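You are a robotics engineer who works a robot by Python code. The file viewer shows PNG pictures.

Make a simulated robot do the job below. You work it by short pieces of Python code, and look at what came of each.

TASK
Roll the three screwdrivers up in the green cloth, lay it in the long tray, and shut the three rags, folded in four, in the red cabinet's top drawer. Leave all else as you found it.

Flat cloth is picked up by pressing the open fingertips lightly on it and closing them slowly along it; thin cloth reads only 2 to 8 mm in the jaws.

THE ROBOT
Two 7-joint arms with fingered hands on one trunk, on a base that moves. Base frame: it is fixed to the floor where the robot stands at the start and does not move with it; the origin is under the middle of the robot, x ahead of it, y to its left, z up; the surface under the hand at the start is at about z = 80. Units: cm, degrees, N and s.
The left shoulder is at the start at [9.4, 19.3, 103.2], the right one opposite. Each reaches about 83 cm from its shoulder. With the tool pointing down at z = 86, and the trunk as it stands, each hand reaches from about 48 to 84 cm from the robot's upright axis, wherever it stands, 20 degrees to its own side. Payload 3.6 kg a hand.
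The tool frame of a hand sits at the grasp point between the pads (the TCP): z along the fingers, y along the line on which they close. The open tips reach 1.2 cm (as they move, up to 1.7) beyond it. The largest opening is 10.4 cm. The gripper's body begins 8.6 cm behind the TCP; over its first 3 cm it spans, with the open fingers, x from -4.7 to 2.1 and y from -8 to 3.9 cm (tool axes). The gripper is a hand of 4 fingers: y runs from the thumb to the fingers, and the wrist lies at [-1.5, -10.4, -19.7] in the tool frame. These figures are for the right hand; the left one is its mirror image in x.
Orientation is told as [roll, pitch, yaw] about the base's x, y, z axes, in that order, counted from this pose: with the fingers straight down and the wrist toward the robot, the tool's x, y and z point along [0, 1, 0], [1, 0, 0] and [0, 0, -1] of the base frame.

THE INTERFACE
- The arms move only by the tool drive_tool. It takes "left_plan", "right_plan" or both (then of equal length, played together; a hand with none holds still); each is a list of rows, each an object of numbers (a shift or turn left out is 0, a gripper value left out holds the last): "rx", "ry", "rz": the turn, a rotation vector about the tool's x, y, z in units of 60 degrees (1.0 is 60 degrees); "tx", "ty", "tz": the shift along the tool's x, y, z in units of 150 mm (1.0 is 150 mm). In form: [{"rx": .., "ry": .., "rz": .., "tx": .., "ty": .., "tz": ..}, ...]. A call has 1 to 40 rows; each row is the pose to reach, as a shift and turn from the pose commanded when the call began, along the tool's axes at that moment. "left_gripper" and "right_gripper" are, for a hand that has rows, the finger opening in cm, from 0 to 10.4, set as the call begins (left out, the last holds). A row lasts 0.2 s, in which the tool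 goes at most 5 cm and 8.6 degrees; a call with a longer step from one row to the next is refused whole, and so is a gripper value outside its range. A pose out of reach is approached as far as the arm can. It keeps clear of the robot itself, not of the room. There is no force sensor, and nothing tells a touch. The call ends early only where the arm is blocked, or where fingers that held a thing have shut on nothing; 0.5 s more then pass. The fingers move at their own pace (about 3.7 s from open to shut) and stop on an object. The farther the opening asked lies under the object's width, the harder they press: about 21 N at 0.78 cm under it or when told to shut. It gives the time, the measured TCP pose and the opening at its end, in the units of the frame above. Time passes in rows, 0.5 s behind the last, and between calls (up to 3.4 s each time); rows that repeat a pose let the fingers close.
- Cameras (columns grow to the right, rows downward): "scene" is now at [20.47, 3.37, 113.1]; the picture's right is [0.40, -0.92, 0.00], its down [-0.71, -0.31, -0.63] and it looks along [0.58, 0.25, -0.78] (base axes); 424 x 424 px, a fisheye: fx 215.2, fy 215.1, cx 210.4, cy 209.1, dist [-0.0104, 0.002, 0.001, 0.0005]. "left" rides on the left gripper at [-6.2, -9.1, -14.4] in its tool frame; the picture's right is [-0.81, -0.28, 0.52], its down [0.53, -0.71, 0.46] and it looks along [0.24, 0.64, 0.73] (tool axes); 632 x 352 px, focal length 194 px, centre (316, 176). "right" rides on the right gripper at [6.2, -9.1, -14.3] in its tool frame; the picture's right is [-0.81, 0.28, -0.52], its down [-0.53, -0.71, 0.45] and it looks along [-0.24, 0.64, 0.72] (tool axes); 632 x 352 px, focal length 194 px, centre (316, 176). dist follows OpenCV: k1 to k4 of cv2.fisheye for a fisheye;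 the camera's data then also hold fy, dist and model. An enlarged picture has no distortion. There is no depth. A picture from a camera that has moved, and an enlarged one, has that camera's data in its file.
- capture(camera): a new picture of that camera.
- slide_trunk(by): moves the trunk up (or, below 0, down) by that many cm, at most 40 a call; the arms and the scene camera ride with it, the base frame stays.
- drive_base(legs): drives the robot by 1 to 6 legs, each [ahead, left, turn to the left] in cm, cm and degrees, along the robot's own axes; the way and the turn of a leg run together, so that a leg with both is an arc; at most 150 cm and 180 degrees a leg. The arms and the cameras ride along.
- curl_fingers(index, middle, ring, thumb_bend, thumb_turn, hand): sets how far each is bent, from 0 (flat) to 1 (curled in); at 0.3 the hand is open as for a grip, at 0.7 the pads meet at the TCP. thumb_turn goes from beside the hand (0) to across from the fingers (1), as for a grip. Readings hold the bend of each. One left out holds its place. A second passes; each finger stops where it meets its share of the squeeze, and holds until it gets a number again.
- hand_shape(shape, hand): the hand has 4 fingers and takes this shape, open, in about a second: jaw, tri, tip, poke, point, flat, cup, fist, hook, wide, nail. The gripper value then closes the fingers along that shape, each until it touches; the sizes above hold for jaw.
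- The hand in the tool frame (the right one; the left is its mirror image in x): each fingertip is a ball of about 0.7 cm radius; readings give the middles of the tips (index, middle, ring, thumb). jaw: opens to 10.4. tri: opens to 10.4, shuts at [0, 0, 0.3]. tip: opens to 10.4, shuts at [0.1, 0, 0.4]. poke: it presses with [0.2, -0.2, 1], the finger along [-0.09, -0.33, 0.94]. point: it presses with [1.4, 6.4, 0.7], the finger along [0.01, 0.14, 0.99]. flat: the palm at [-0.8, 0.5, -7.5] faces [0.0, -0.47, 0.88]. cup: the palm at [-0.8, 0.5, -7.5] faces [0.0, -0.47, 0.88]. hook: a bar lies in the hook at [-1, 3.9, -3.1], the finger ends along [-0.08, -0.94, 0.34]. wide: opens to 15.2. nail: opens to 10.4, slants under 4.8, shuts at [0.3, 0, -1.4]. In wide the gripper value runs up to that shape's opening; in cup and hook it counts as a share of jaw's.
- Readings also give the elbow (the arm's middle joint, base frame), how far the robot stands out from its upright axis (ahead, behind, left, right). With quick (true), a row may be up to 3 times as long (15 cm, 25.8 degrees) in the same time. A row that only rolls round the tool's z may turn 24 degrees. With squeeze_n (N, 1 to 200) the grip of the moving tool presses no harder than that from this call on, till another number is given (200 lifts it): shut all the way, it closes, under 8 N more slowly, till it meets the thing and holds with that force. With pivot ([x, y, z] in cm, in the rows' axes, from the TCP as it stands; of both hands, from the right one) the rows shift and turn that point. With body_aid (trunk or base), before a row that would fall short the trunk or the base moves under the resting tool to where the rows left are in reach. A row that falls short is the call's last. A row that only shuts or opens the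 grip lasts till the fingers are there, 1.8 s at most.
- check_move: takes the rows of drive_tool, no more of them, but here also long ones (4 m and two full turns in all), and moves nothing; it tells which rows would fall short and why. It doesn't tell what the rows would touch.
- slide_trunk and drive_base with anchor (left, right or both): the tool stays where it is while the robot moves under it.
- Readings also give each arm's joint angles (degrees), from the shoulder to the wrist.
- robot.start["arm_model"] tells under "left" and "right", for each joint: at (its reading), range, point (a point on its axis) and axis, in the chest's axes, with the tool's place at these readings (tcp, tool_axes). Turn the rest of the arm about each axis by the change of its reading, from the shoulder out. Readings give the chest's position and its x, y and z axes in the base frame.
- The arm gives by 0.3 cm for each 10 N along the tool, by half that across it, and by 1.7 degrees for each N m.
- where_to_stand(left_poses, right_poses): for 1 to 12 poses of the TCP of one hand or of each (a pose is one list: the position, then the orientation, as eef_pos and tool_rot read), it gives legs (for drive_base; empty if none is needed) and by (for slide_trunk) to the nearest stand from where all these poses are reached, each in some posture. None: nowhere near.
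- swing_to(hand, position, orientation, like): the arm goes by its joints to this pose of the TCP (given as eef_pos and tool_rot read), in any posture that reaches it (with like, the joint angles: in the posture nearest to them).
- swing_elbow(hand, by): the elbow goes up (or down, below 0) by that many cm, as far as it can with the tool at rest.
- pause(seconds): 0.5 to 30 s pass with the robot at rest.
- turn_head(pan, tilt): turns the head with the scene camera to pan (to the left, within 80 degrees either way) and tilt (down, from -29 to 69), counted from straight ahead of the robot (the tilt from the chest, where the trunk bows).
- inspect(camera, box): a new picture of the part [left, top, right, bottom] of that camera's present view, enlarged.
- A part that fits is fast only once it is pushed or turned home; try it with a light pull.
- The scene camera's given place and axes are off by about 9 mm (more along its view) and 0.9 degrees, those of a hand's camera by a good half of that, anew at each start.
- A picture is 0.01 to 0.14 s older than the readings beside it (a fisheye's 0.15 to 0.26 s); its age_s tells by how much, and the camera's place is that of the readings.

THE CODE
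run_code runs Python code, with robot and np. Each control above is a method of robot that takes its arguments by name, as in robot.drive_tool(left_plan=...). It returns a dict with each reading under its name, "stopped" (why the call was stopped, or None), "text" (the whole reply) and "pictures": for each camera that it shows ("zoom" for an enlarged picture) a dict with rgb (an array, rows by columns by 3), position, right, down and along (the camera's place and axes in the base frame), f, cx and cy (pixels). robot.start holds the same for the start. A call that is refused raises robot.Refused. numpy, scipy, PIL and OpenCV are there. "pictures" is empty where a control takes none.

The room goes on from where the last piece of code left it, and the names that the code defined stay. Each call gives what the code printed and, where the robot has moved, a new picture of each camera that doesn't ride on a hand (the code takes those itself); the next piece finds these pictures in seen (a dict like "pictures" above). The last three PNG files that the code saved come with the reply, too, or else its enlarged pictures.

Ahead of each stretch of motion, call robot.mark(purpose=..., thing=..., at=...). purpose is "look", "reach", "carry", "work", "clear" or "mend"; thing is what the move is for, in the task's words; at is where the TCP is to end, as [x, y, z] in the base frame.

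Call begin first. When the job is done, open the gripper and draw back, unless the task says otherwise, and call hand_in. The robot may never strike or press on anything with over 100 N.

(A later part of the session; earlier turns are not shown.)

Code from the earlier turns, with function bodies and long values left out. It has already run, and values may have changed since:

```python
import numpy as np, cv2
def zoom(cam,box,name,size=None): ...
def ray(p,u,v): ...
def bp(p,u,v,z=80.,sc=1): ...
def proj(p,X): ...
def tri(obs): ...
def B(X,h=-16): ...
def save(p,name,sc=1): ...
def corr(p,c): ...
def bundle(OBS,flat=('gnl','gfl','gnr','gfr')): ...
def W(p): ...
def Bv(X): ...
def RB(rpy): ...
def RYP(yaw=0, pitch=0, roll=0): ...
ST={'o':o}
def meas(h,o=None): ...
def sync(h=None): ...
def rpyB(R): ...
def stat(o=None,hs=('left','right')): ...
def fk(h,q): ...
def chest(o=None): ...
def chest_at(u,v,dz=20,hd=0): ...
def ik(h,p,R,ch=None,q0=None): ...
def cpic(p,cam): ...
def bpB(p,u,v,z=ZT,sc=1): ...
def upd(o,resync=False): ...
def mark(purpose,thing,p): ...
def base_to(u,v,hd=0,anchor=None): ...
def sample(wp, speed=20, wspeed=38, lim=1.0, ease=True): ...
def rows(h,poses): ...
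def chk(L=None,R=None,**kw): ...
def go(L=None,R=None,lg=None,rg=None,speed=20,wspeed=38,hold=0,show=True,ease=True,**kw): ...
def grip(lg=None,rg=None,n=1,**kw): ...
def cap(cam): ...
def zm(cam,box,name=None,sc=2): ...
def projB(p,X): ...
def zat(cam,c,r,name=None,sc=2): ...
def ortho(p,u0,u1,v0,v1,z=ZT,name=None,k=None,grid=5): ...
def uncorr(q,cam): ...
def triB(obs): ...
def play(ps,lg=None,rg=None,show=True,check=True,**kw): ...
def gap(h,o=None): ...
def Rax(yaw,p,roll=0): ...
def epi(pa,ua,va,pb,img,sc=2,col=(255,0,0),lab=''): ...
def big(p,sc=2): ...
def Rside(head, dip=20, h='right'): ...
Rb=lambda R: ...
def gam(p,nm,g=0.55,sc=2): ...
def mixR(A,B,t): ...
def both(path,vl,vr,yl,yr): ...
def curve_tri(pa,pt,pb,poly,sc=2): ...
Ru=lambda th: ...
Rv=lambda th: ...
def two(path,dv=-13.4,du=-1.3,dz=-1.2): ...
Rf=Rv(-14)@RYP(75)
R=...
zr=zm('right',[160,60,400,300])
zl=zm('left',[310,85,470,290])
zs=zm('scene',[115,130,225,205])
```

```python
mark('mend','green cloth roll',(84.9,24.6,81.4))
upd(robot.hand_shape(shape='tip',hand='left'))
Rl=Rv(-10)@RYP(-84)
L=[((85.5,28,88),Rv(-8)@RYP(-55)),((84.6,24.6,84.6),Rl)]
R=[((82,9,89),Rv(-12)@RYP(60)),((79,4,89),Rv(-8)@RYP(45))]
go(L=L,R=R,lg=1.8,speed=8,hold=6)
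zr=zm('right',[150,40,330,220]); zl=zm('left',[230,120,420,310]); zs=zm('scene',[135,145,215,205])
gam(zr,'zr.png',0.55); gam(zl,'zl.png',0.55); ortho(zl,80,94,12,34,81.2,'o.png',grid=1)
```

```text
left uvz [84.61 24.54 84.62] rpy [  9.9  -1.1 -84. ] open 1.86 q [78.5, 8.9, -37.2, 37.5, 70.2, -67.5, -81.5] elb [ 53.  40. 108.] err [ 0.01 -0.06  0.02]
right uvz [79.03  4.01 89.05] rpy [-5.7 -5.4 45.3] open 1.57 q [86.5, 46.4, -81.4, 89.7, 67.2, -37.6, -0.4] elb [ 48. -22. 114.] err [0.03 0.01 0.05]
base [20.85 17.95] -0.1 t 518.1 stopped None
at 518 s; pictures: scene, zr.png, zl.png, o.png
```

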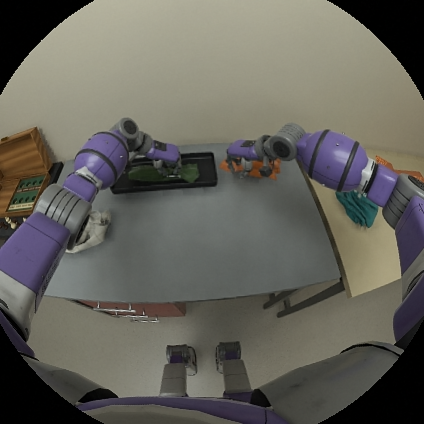

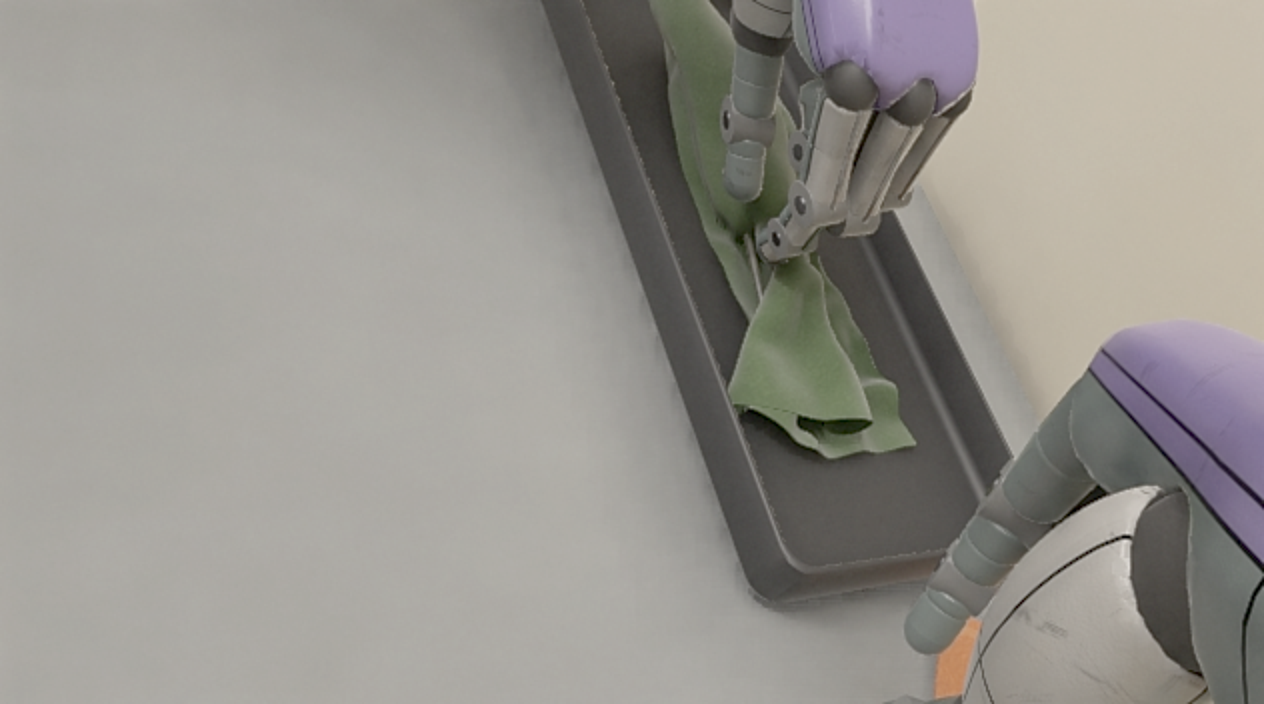

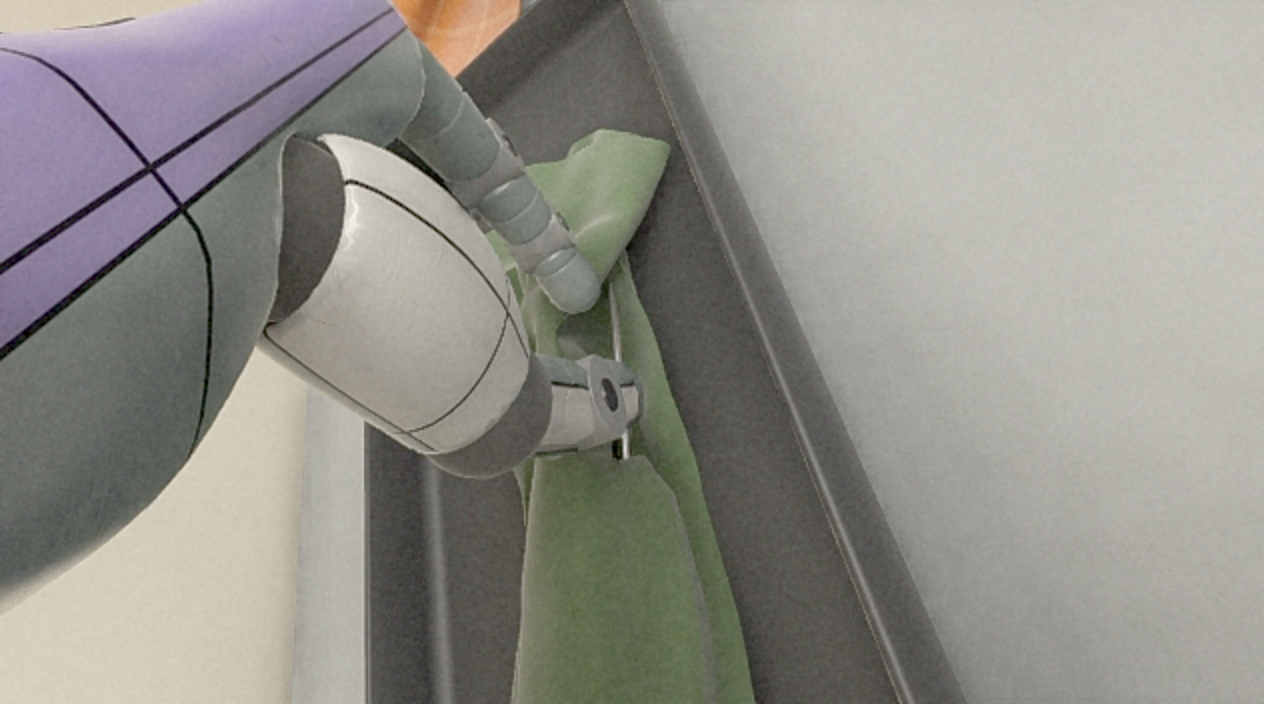

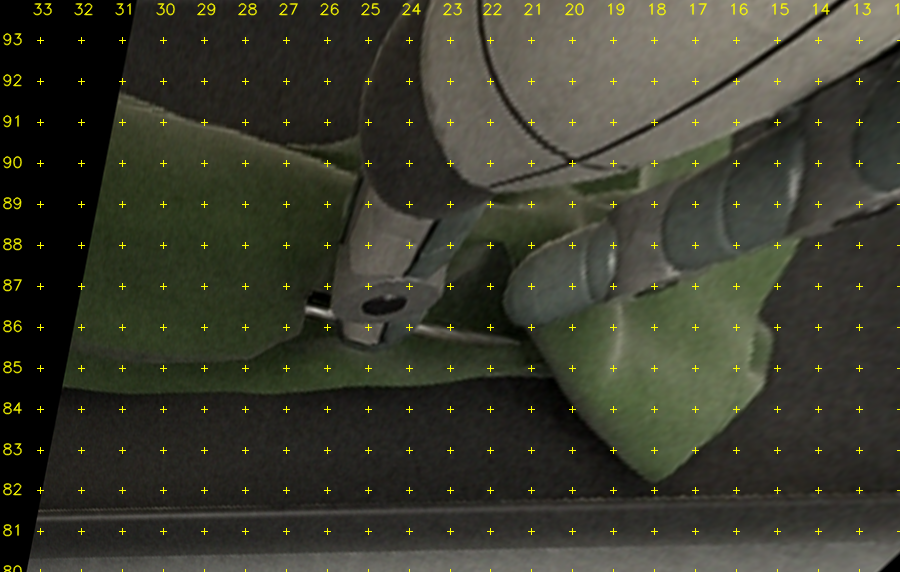

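```python
Rl=Rv(-12)@RYP(-90)
go(L=[((84.95,24.7,81.35),Rl)],speed=4,show=False); stat(hs=('left',))
grip(lg=0,squeeze_n=9); print(gap('left'))
go(L=[((85.0,24.7,83.2),Rl),((86.2,24.7,83.9),Rv(-14)@RYP(-88))],speed=2.5); print(gap('left'))
zr=zm('right',[190,40,330,180]); zl=zm('left',[230,120,420,310]); zs=zm('scene',[135,145,215,205])
gam(zr,'zr.png',0.55); gam(zl,'zl.png',0.55); gam(zs,'zs.png',0.55)
```

```text
left uvz [84.84 24.54 81.66] rpy [ 12.1  -0.1 -90.4] open 1.94 q [84.5, 2.3, -35.7, 15.9, 73.1, -64.8, -101.2] elb [ 55.  37. 111.] err [-0.11 -0.16  0.31]
base [20.85 17.95] -0.1 t 520.1 stopped None
left uvz [84.97 24.49 81.82] rpy [ 12.3  -0.1 -90.3] open 0.0 q [84.8, 2.4, -37.6, 15.7, 74.9, -64.4, -101.2] elb [ 55.  37. 111.] err [ 0.02 -0.21  0.47]
base [20.86 17.95] -0.1 t 521.8 stopped None
[0.69 0.19]
left uvz [86.25 24.63 83.91] rpy [ 14.1  -0.3 -88.3] open 0.0 q [82.9, 5.2, -36.9, 25.2, 72.1, -64.8, -94.4] elb [ 55.  38. 110.] err [ 0.05 -0.07  0.01]
base [20.85 17.95] -0.1 t 524.1 stopped None
[-0.07  0.01]
at 525 s; pictures: scene, zr.png, zl.png, zs.png
```

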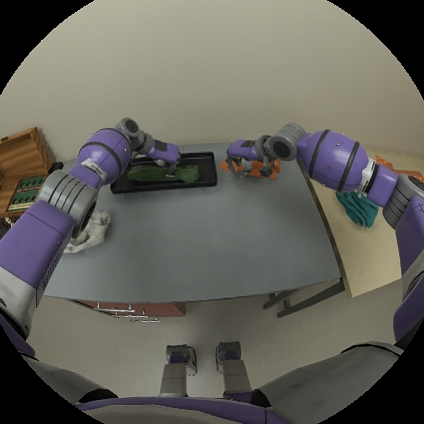

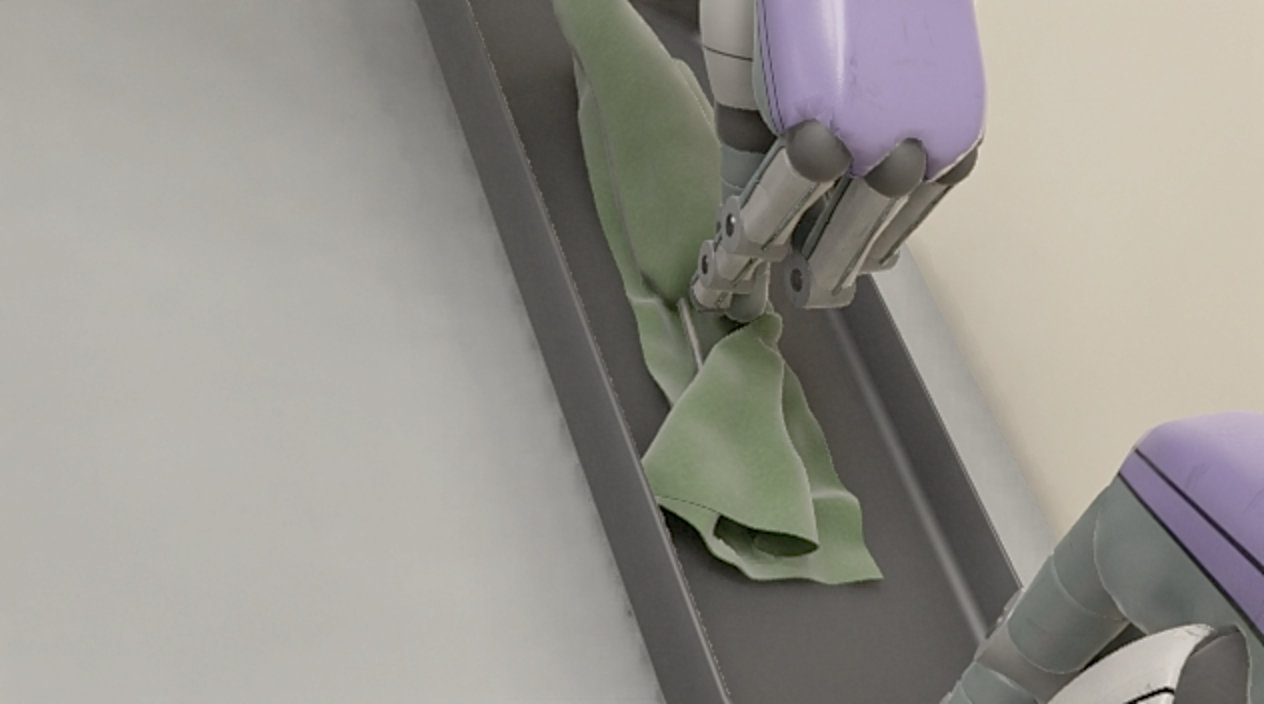

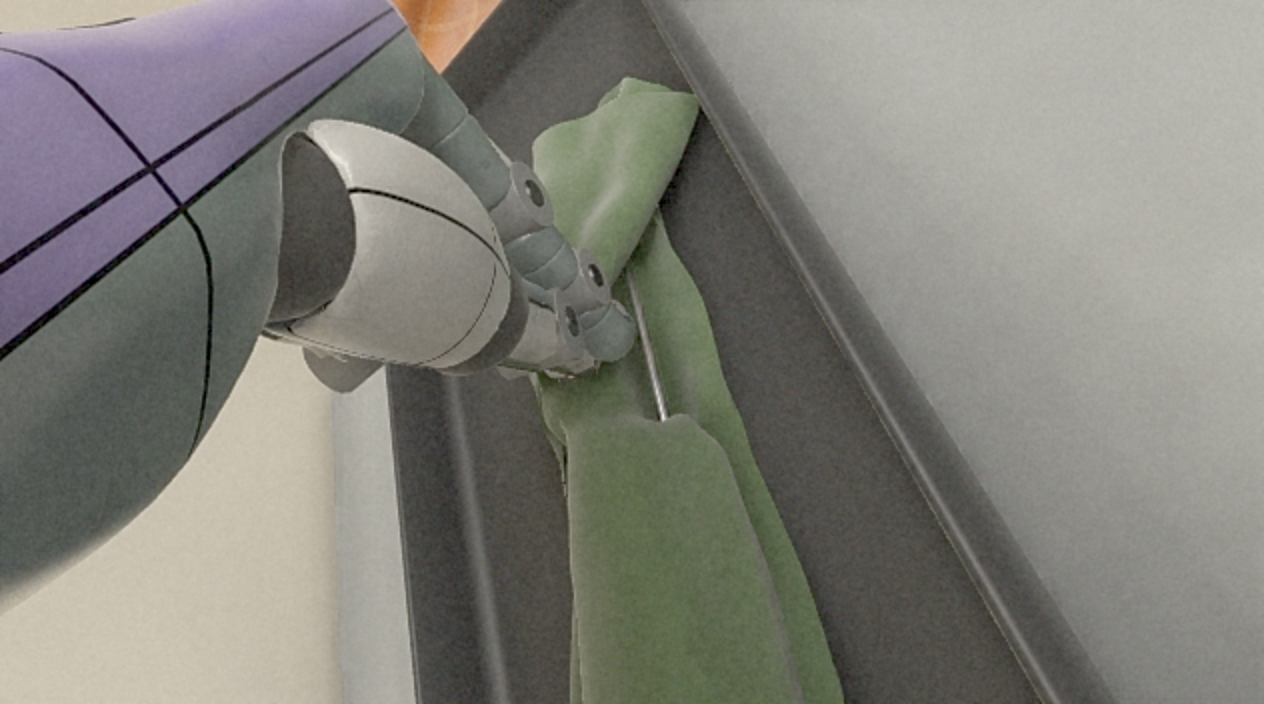

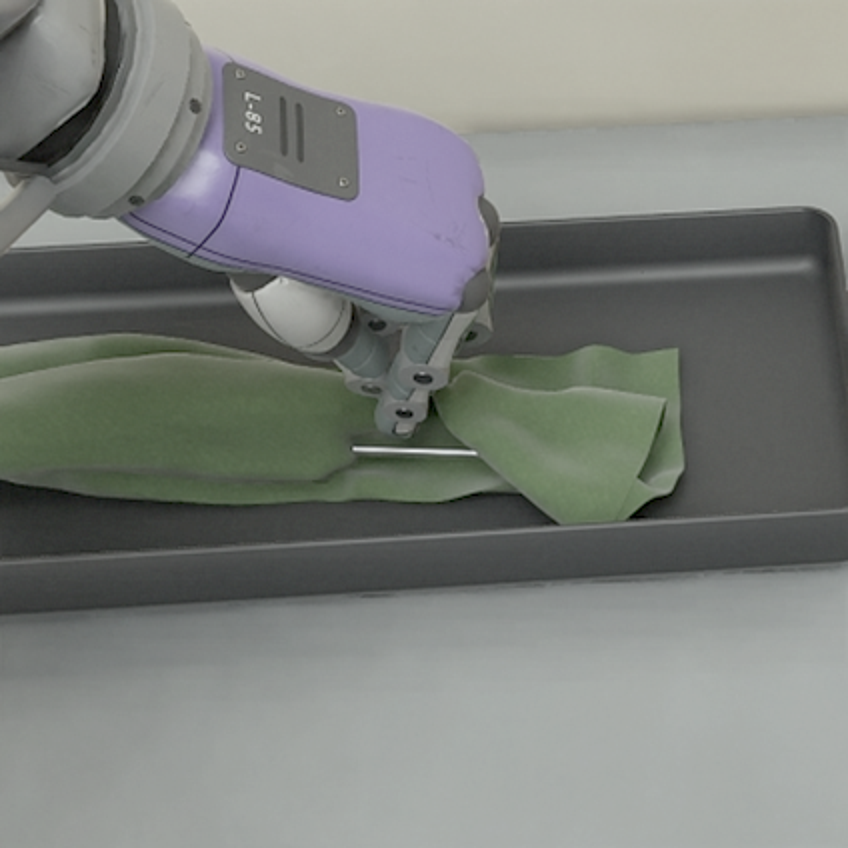

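```python
go(L=[((85.5,25,86.5),Rv(-14)@RYP(-80),8),((84,27,88),Rv(-25)@RYP(-30))],lg=4.0,speed=10)
zr=zm('right',[190,40,330,180]); zl=zm('left',[290,110,450,290]); zs=zm('scene',[135,145,215,205])
gam(zr,'zr.png',0.55); gam(zl,'zl.png',0.55); gam(zs,'zs.png',0.55)
```

```text
left uvz [83.96 26.99 88.06] rpy [ 12.9 -21.4 -32.4] open 4.0 q [47.5, 14.6, -24.1, 88.9, 19.4, -47.0, -9.3] elb [42. 44. 97.] err [-0.04 -0.01  0.06]
base [20.85 17.95] -0.1 t 529.3 stopped None
at 529 s; pictures: scene, zr.png, zl.png, zs.png
```

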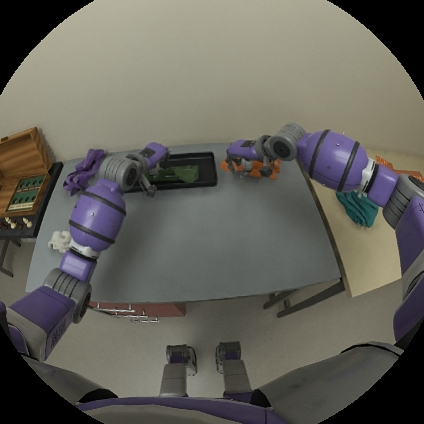

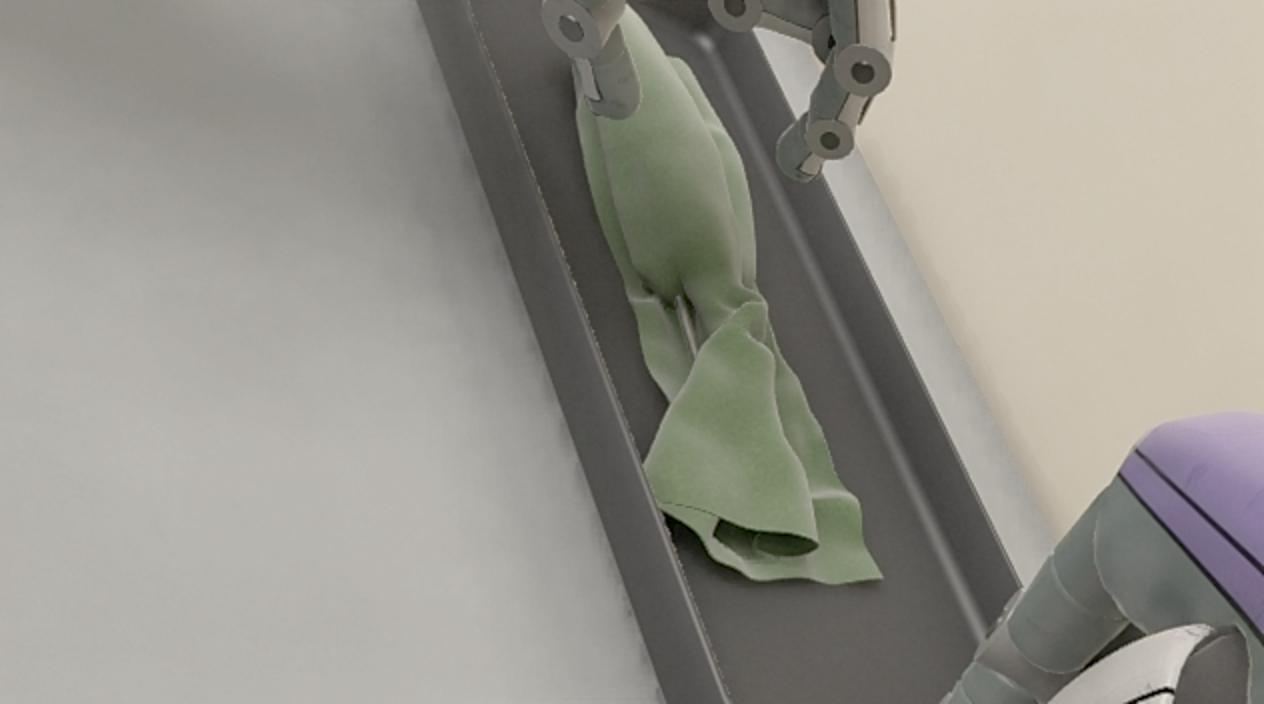

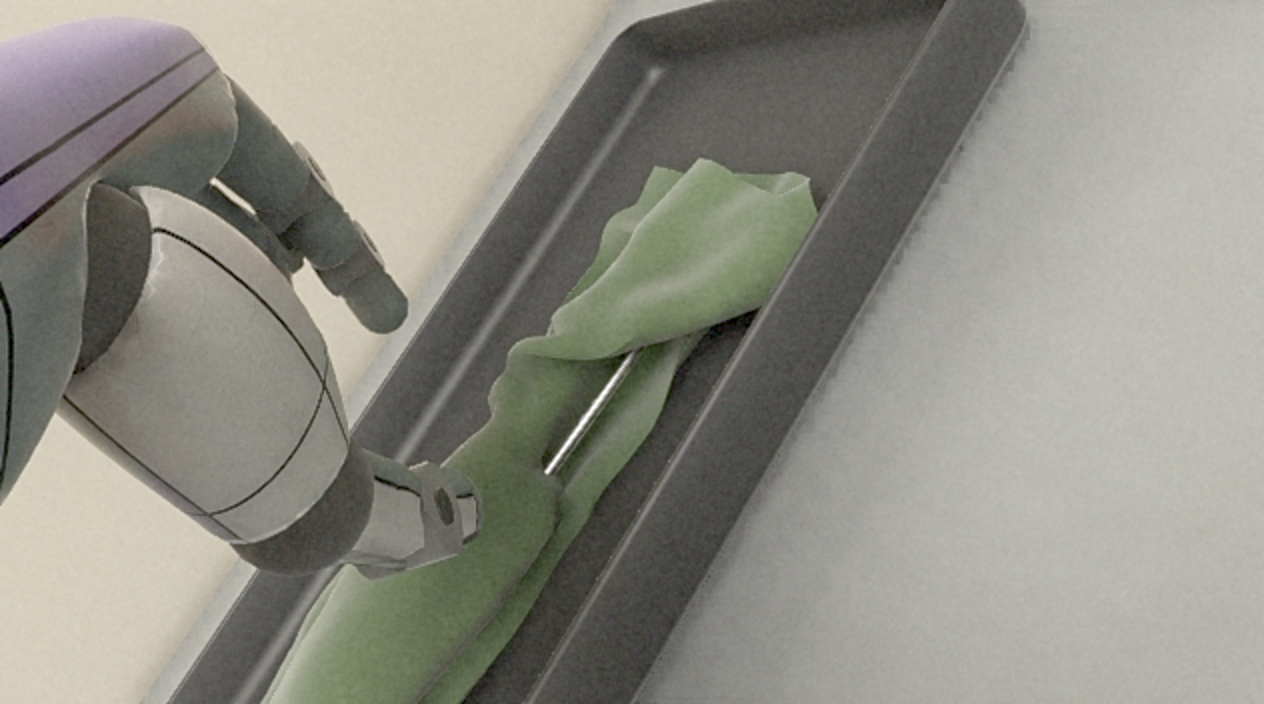

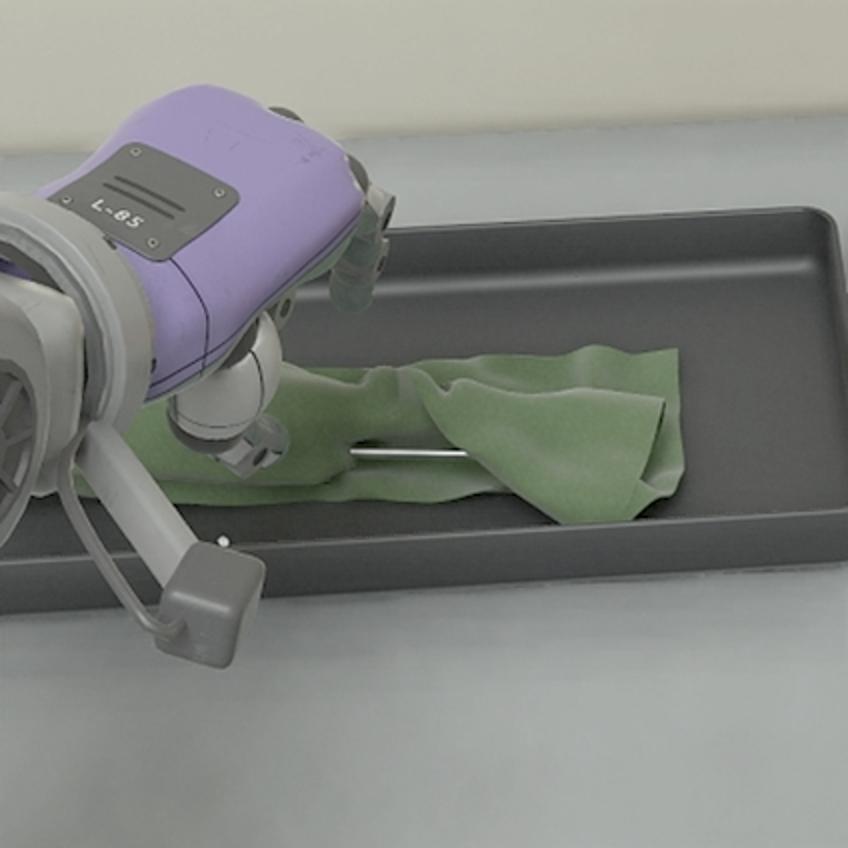

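```python
print(triB([(zl,516,345,2),(zs,412,367,2),(zr,748,302,2)]))
print(triB([(zl,492,392,2),(zs,374,369,2),(zr,748,288,2)]))
print(triB([(zl,556,318,2),(zs,458,379,2),(zr,752,340,2)]))
print('base',triB([(zl,547,473,2),(zs,351,452,2),(zr,678,298,2)]))
sh=[(678,298),(695,357)]
print('shaft',curve_tri(zs,(466,454),zr,[(678,298),(702,380)]))
```

```text
(array([86.67, 24.32, 84.28]), [0.12, 0.36, 0.37])
(array([87.57, 25.78, 83.55]), [0.09, 0.25, 0.23])
(array([86.48, 22.94, 83.85]), [0.04, 0.31, 0.29])
base (array([86.07, 26.82, 81.41]), [0.1, 0.14, 0.07])
shaft (array([84.09, 22.8 , 83.2 ]), 0.0)
at 529 s; pictures: none, as the robot has not moved
```

```python
upd(robot.hand_shape(shape='poke',hand='left'))
print(ST['o']['left_fingertips'])
Rp=RYP(-5,-14)
tipc=np.array(ST['o']['left_fingertips'][0])
def at(p,R,off): return tuple(np.array(p)-R@off)
L=[(at(p,Rp,tipc),Rp,s) for p,s in [((88.6,24.8,86.3),10),((89.0,24.7,83.75),6),((86.5,24.7,83.35),3),((85.0,24.7,82.6),3),((84.6,24.7,82.05),2)]]
go(L=L,speed=8)
zr=zm('right',[190,40,330,180]); zl=zm('left',[290,110,450,290]); zs=zm('scene',[135,145,215,205])
gam(zr,'zr.png',0.55); gam(zl,'zl.png',0.55); gam(zs,'zs.png',0.55)
```

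```text
[[-0.07, 0.62, 0.48], [0.88, -0.37, -4.51], [2.5, -0.73, -5.27], [-0.85, 0.11, -3.99]]
left uvz [83.91 24.86 82.33] rpy [  0.1 -14.1  -5.1] open 0.0 q [53.3, 12.5, -38.0, 78.1, 0.4, -52.7, 36.1] elb [44. 42. 98.] err [ 0.02  0.03 -0.04]
base [20.85 17.95] -0.1 t 534.4 stopped None
at 534 s; pictures: scene, zr.png, zl.png, zs.png
```

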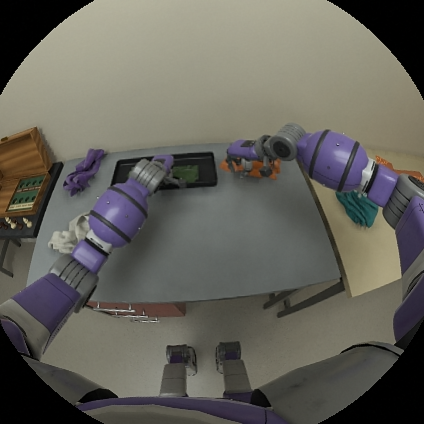

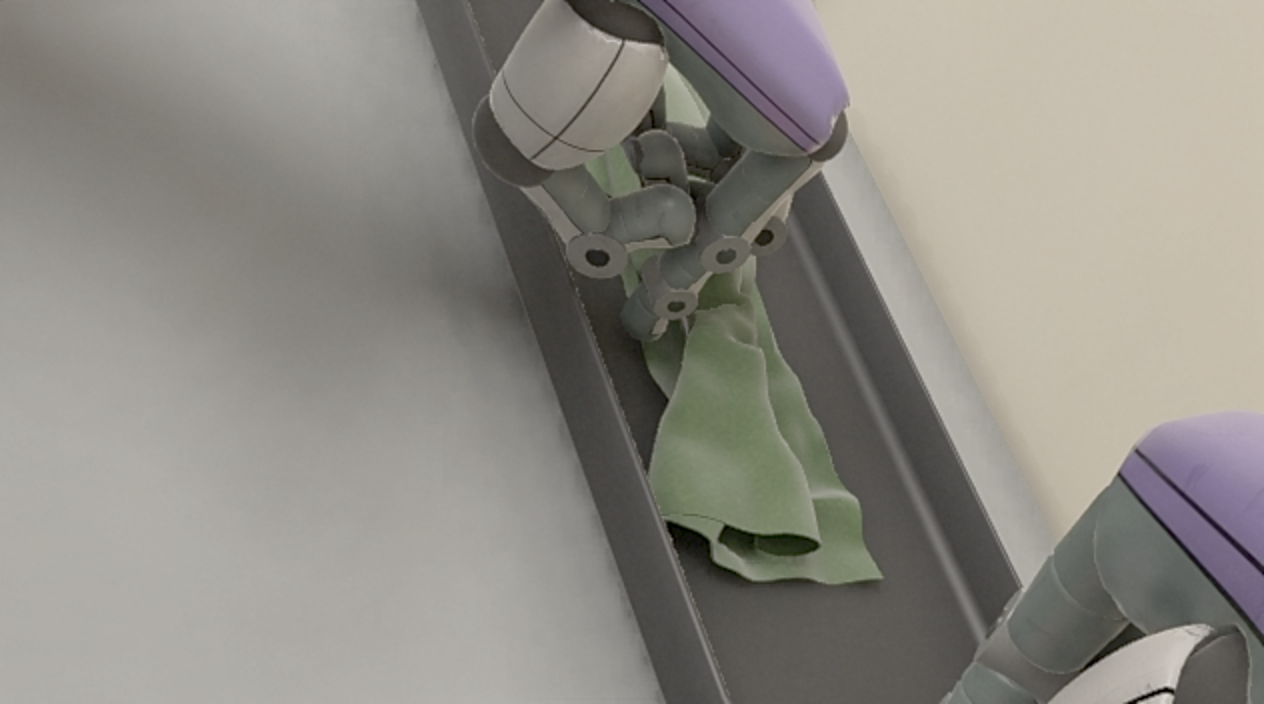

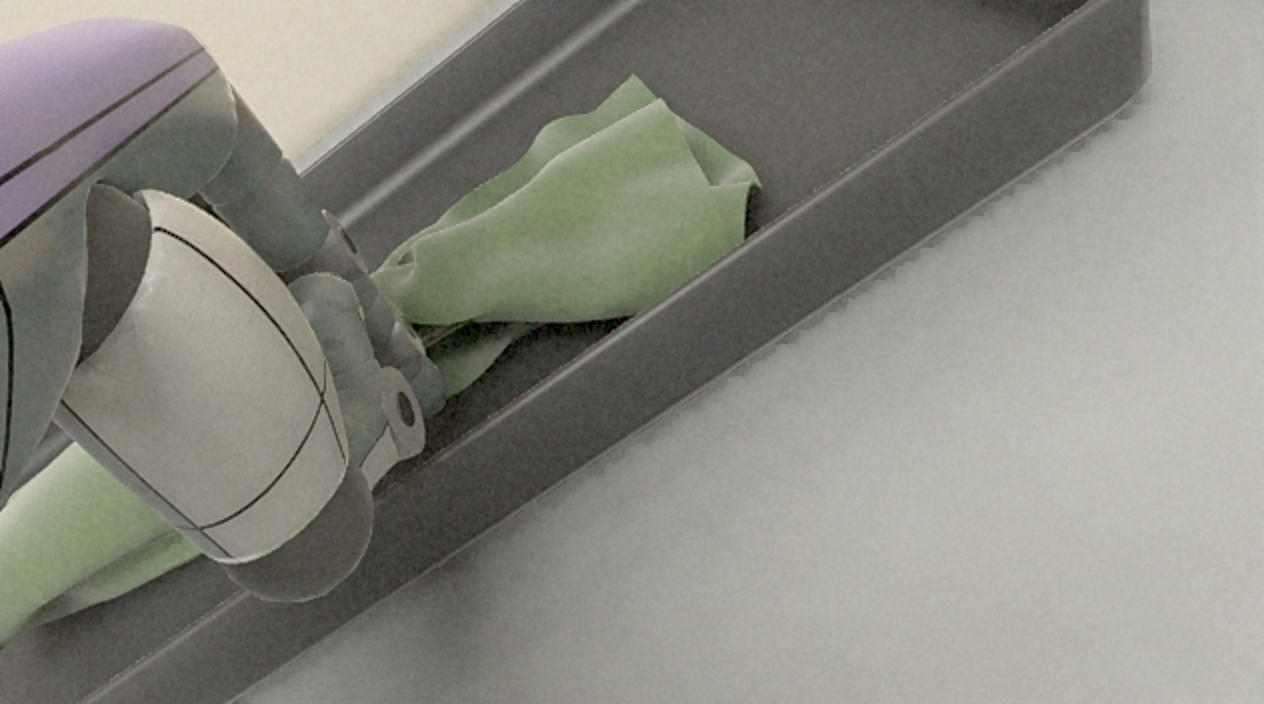

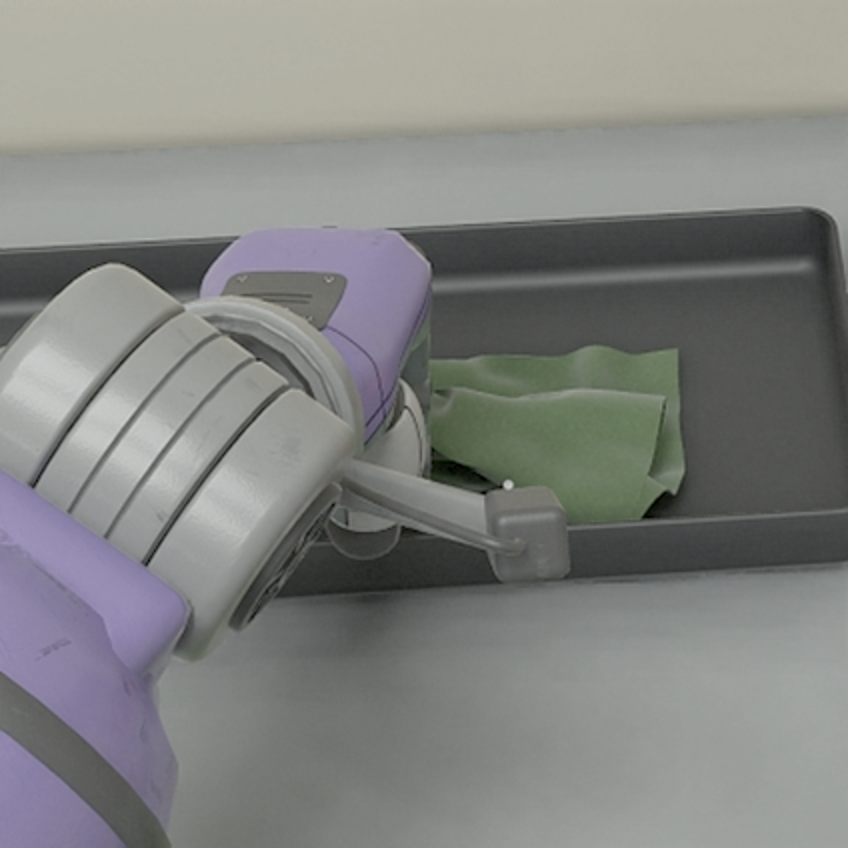

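```python
mark('clear','green cloth roll',(80,34,90))
go(L=[((83.2,24.9,83.8),Rp,5),((82,27,88),RYP(-15,-12)),((82,36,90),RYP(-40,-8))],speed=12)
zr=zm('right',[190,40,330,180]); zl=zm('left',[290,60,450,240]); zs=zm('scene',[120,135,215,205])
gam(zr,'zr.png',0.55); gam(zl,'zl.png',0.55); gam(zs,'zs.png',0.55)
```

```text
left uvz [82.02 36.04 90.07] rpy [ -0.2  -8.2 -40.2] open 0.0 q [63.9, 36.0, -36.5, 79.5, 65.1, -56.8, -21.9] elb [ 46.  54. 105.] err [0.02 0.04 0.07]
base [20.85 17.95] -0.1 t 536.7 stopped None
at 537 s; pictures: scene, zr.png, zl.png, zs.png
```

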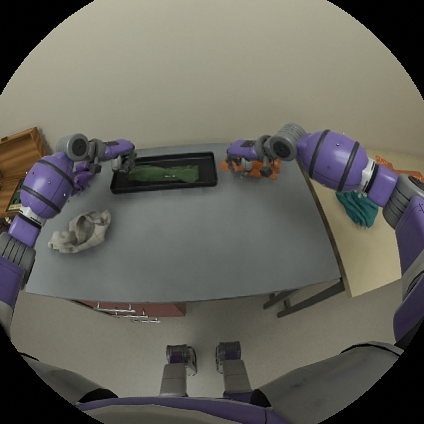

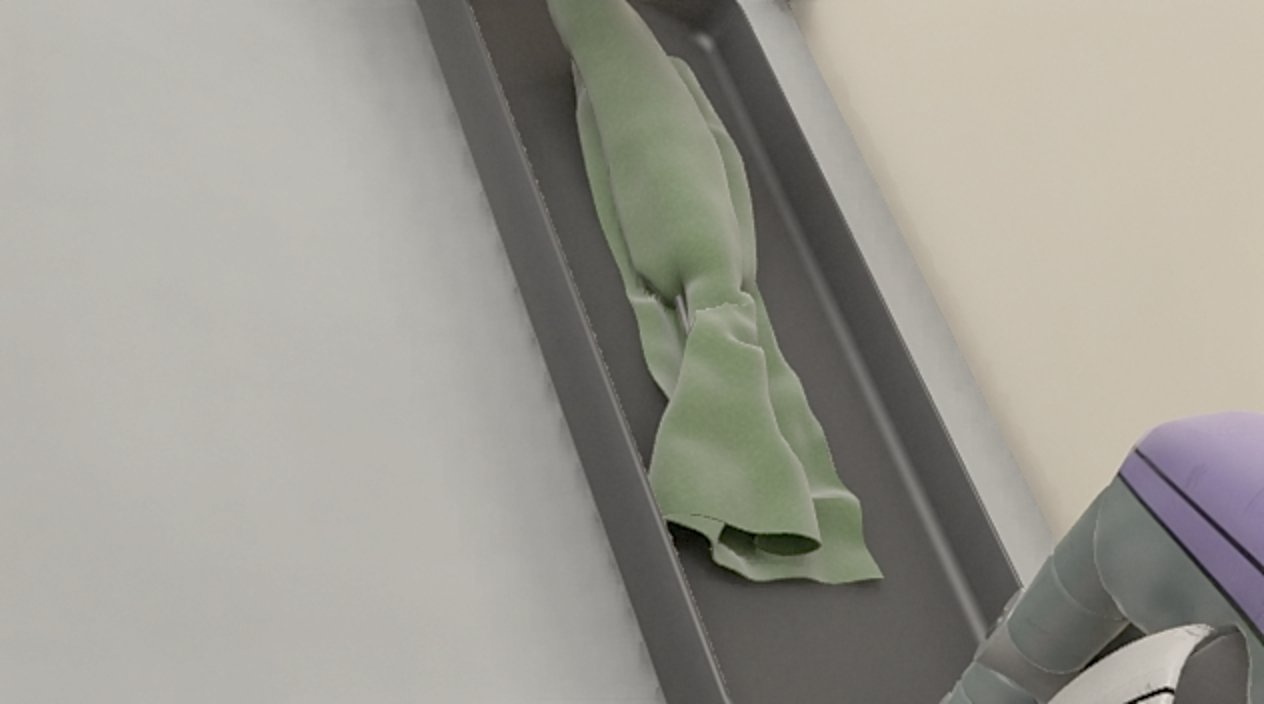

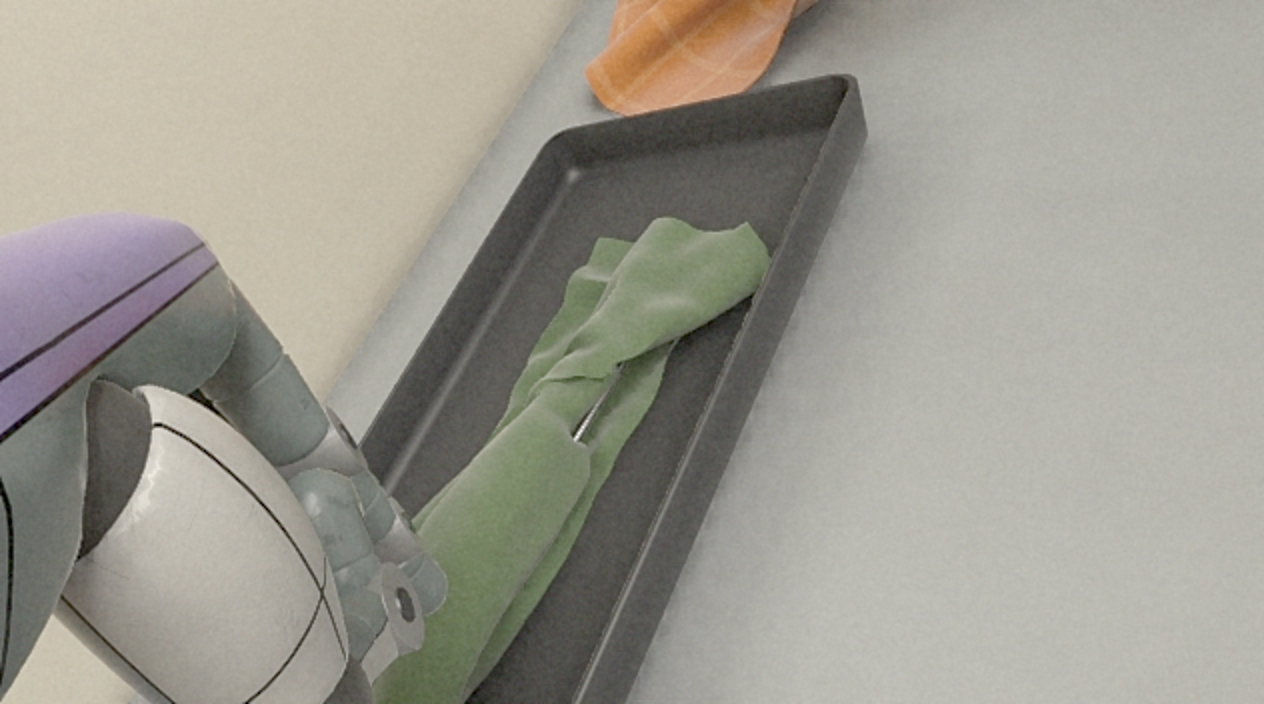

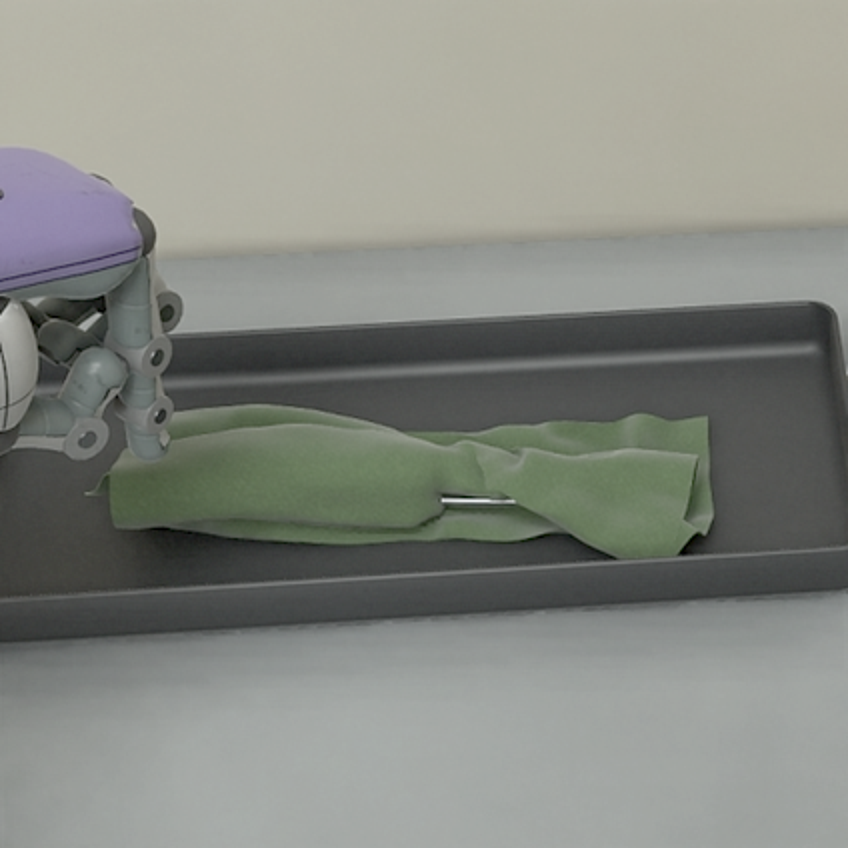

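```python
ps=cap('scene'); pr=cap('right')
zs=zm('scene',[215,135,290,200]); gam(zs,'zs.png',0.9); gam(pr,'r.png',0.9)
ortho(zs,76,104,-20,12,80.5,'o.png',grid=2)
```

```text
at 537 s; pictures: zs.png, r.png, o.png
```

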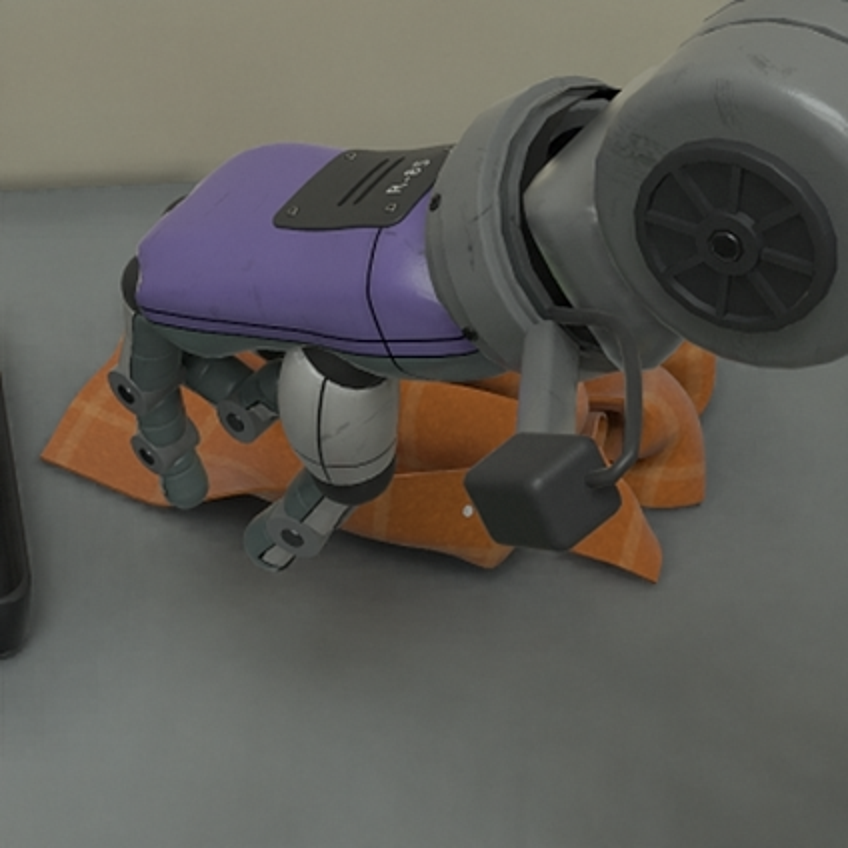

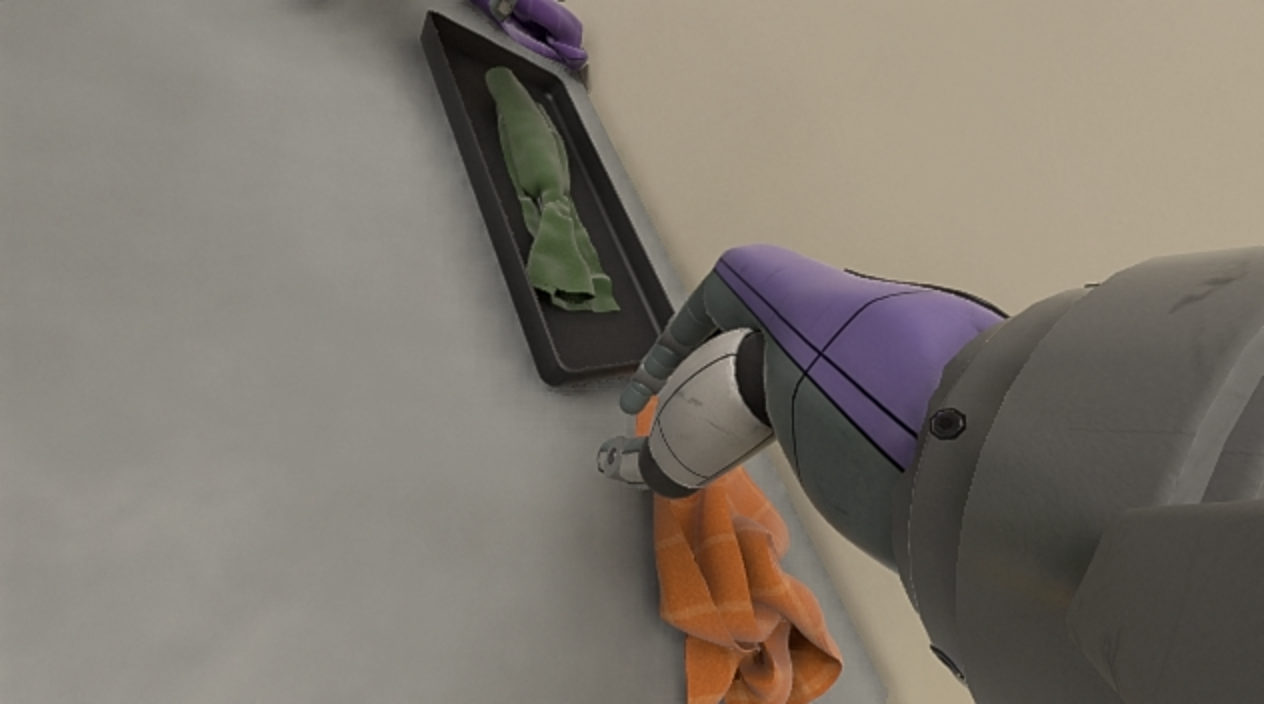

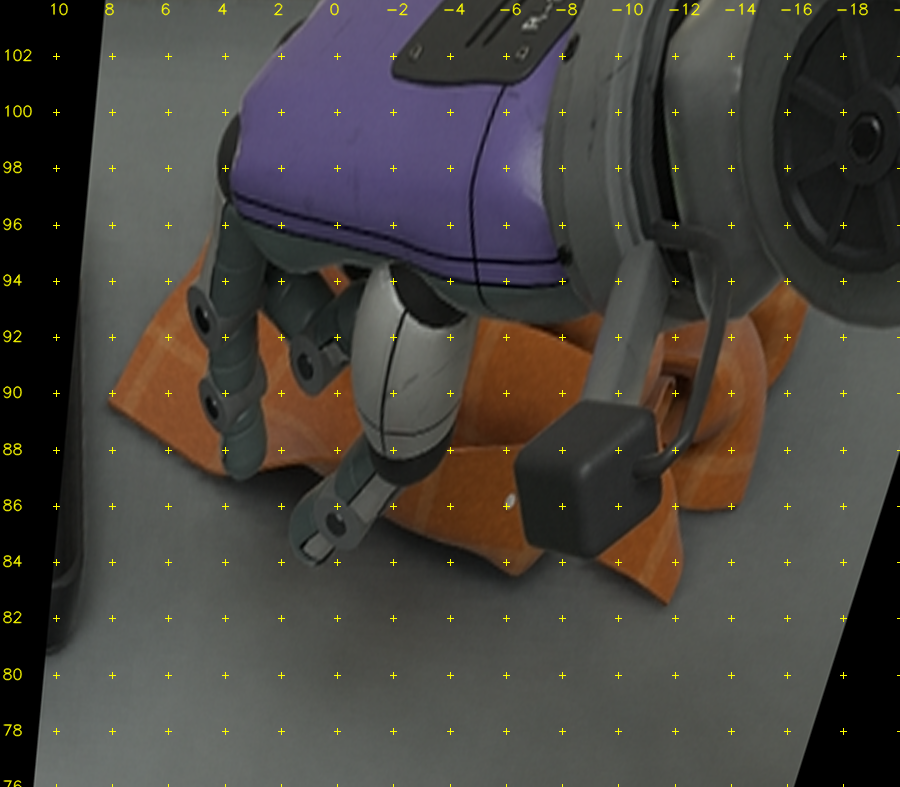

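```python
mark('reach','orange rag',(88,5,81))
base_to(21,-1)
ps=cap('scene'); pr=cap('right'); pl=cap('left')
zs=zm('scene',[168,135,243,200]); gam(zs,'zs.png',0.9); gam(pr,'r.png',0.9); gam(pl,'l.png',0.9)
stat()
```

```text
left uvz [82.16 17.47 90.04] rpy [ -0.1  -8.1 -39.9] open 0.0 q [63.9, 36.0, -36.6, 79.8, 64.7, -56.8, -21.4] elb [ 46.  36. 105.] err [0. 0. 0.]
right uvz [ 79.18 -14.5   89.03] rpy [-5.7 -5.4 45.4] open 1.57 q [86.6, 46.5, -81.3, 89.9, 67.1, -37.6, -0.3] elb [ 48. -40. 114.] err [0. 0. 0.]
base [20.61 -0.41] 0.3 t 539.0 stopped None
at 539 s; pictures: scene, zs.png, r.png, l.png
```

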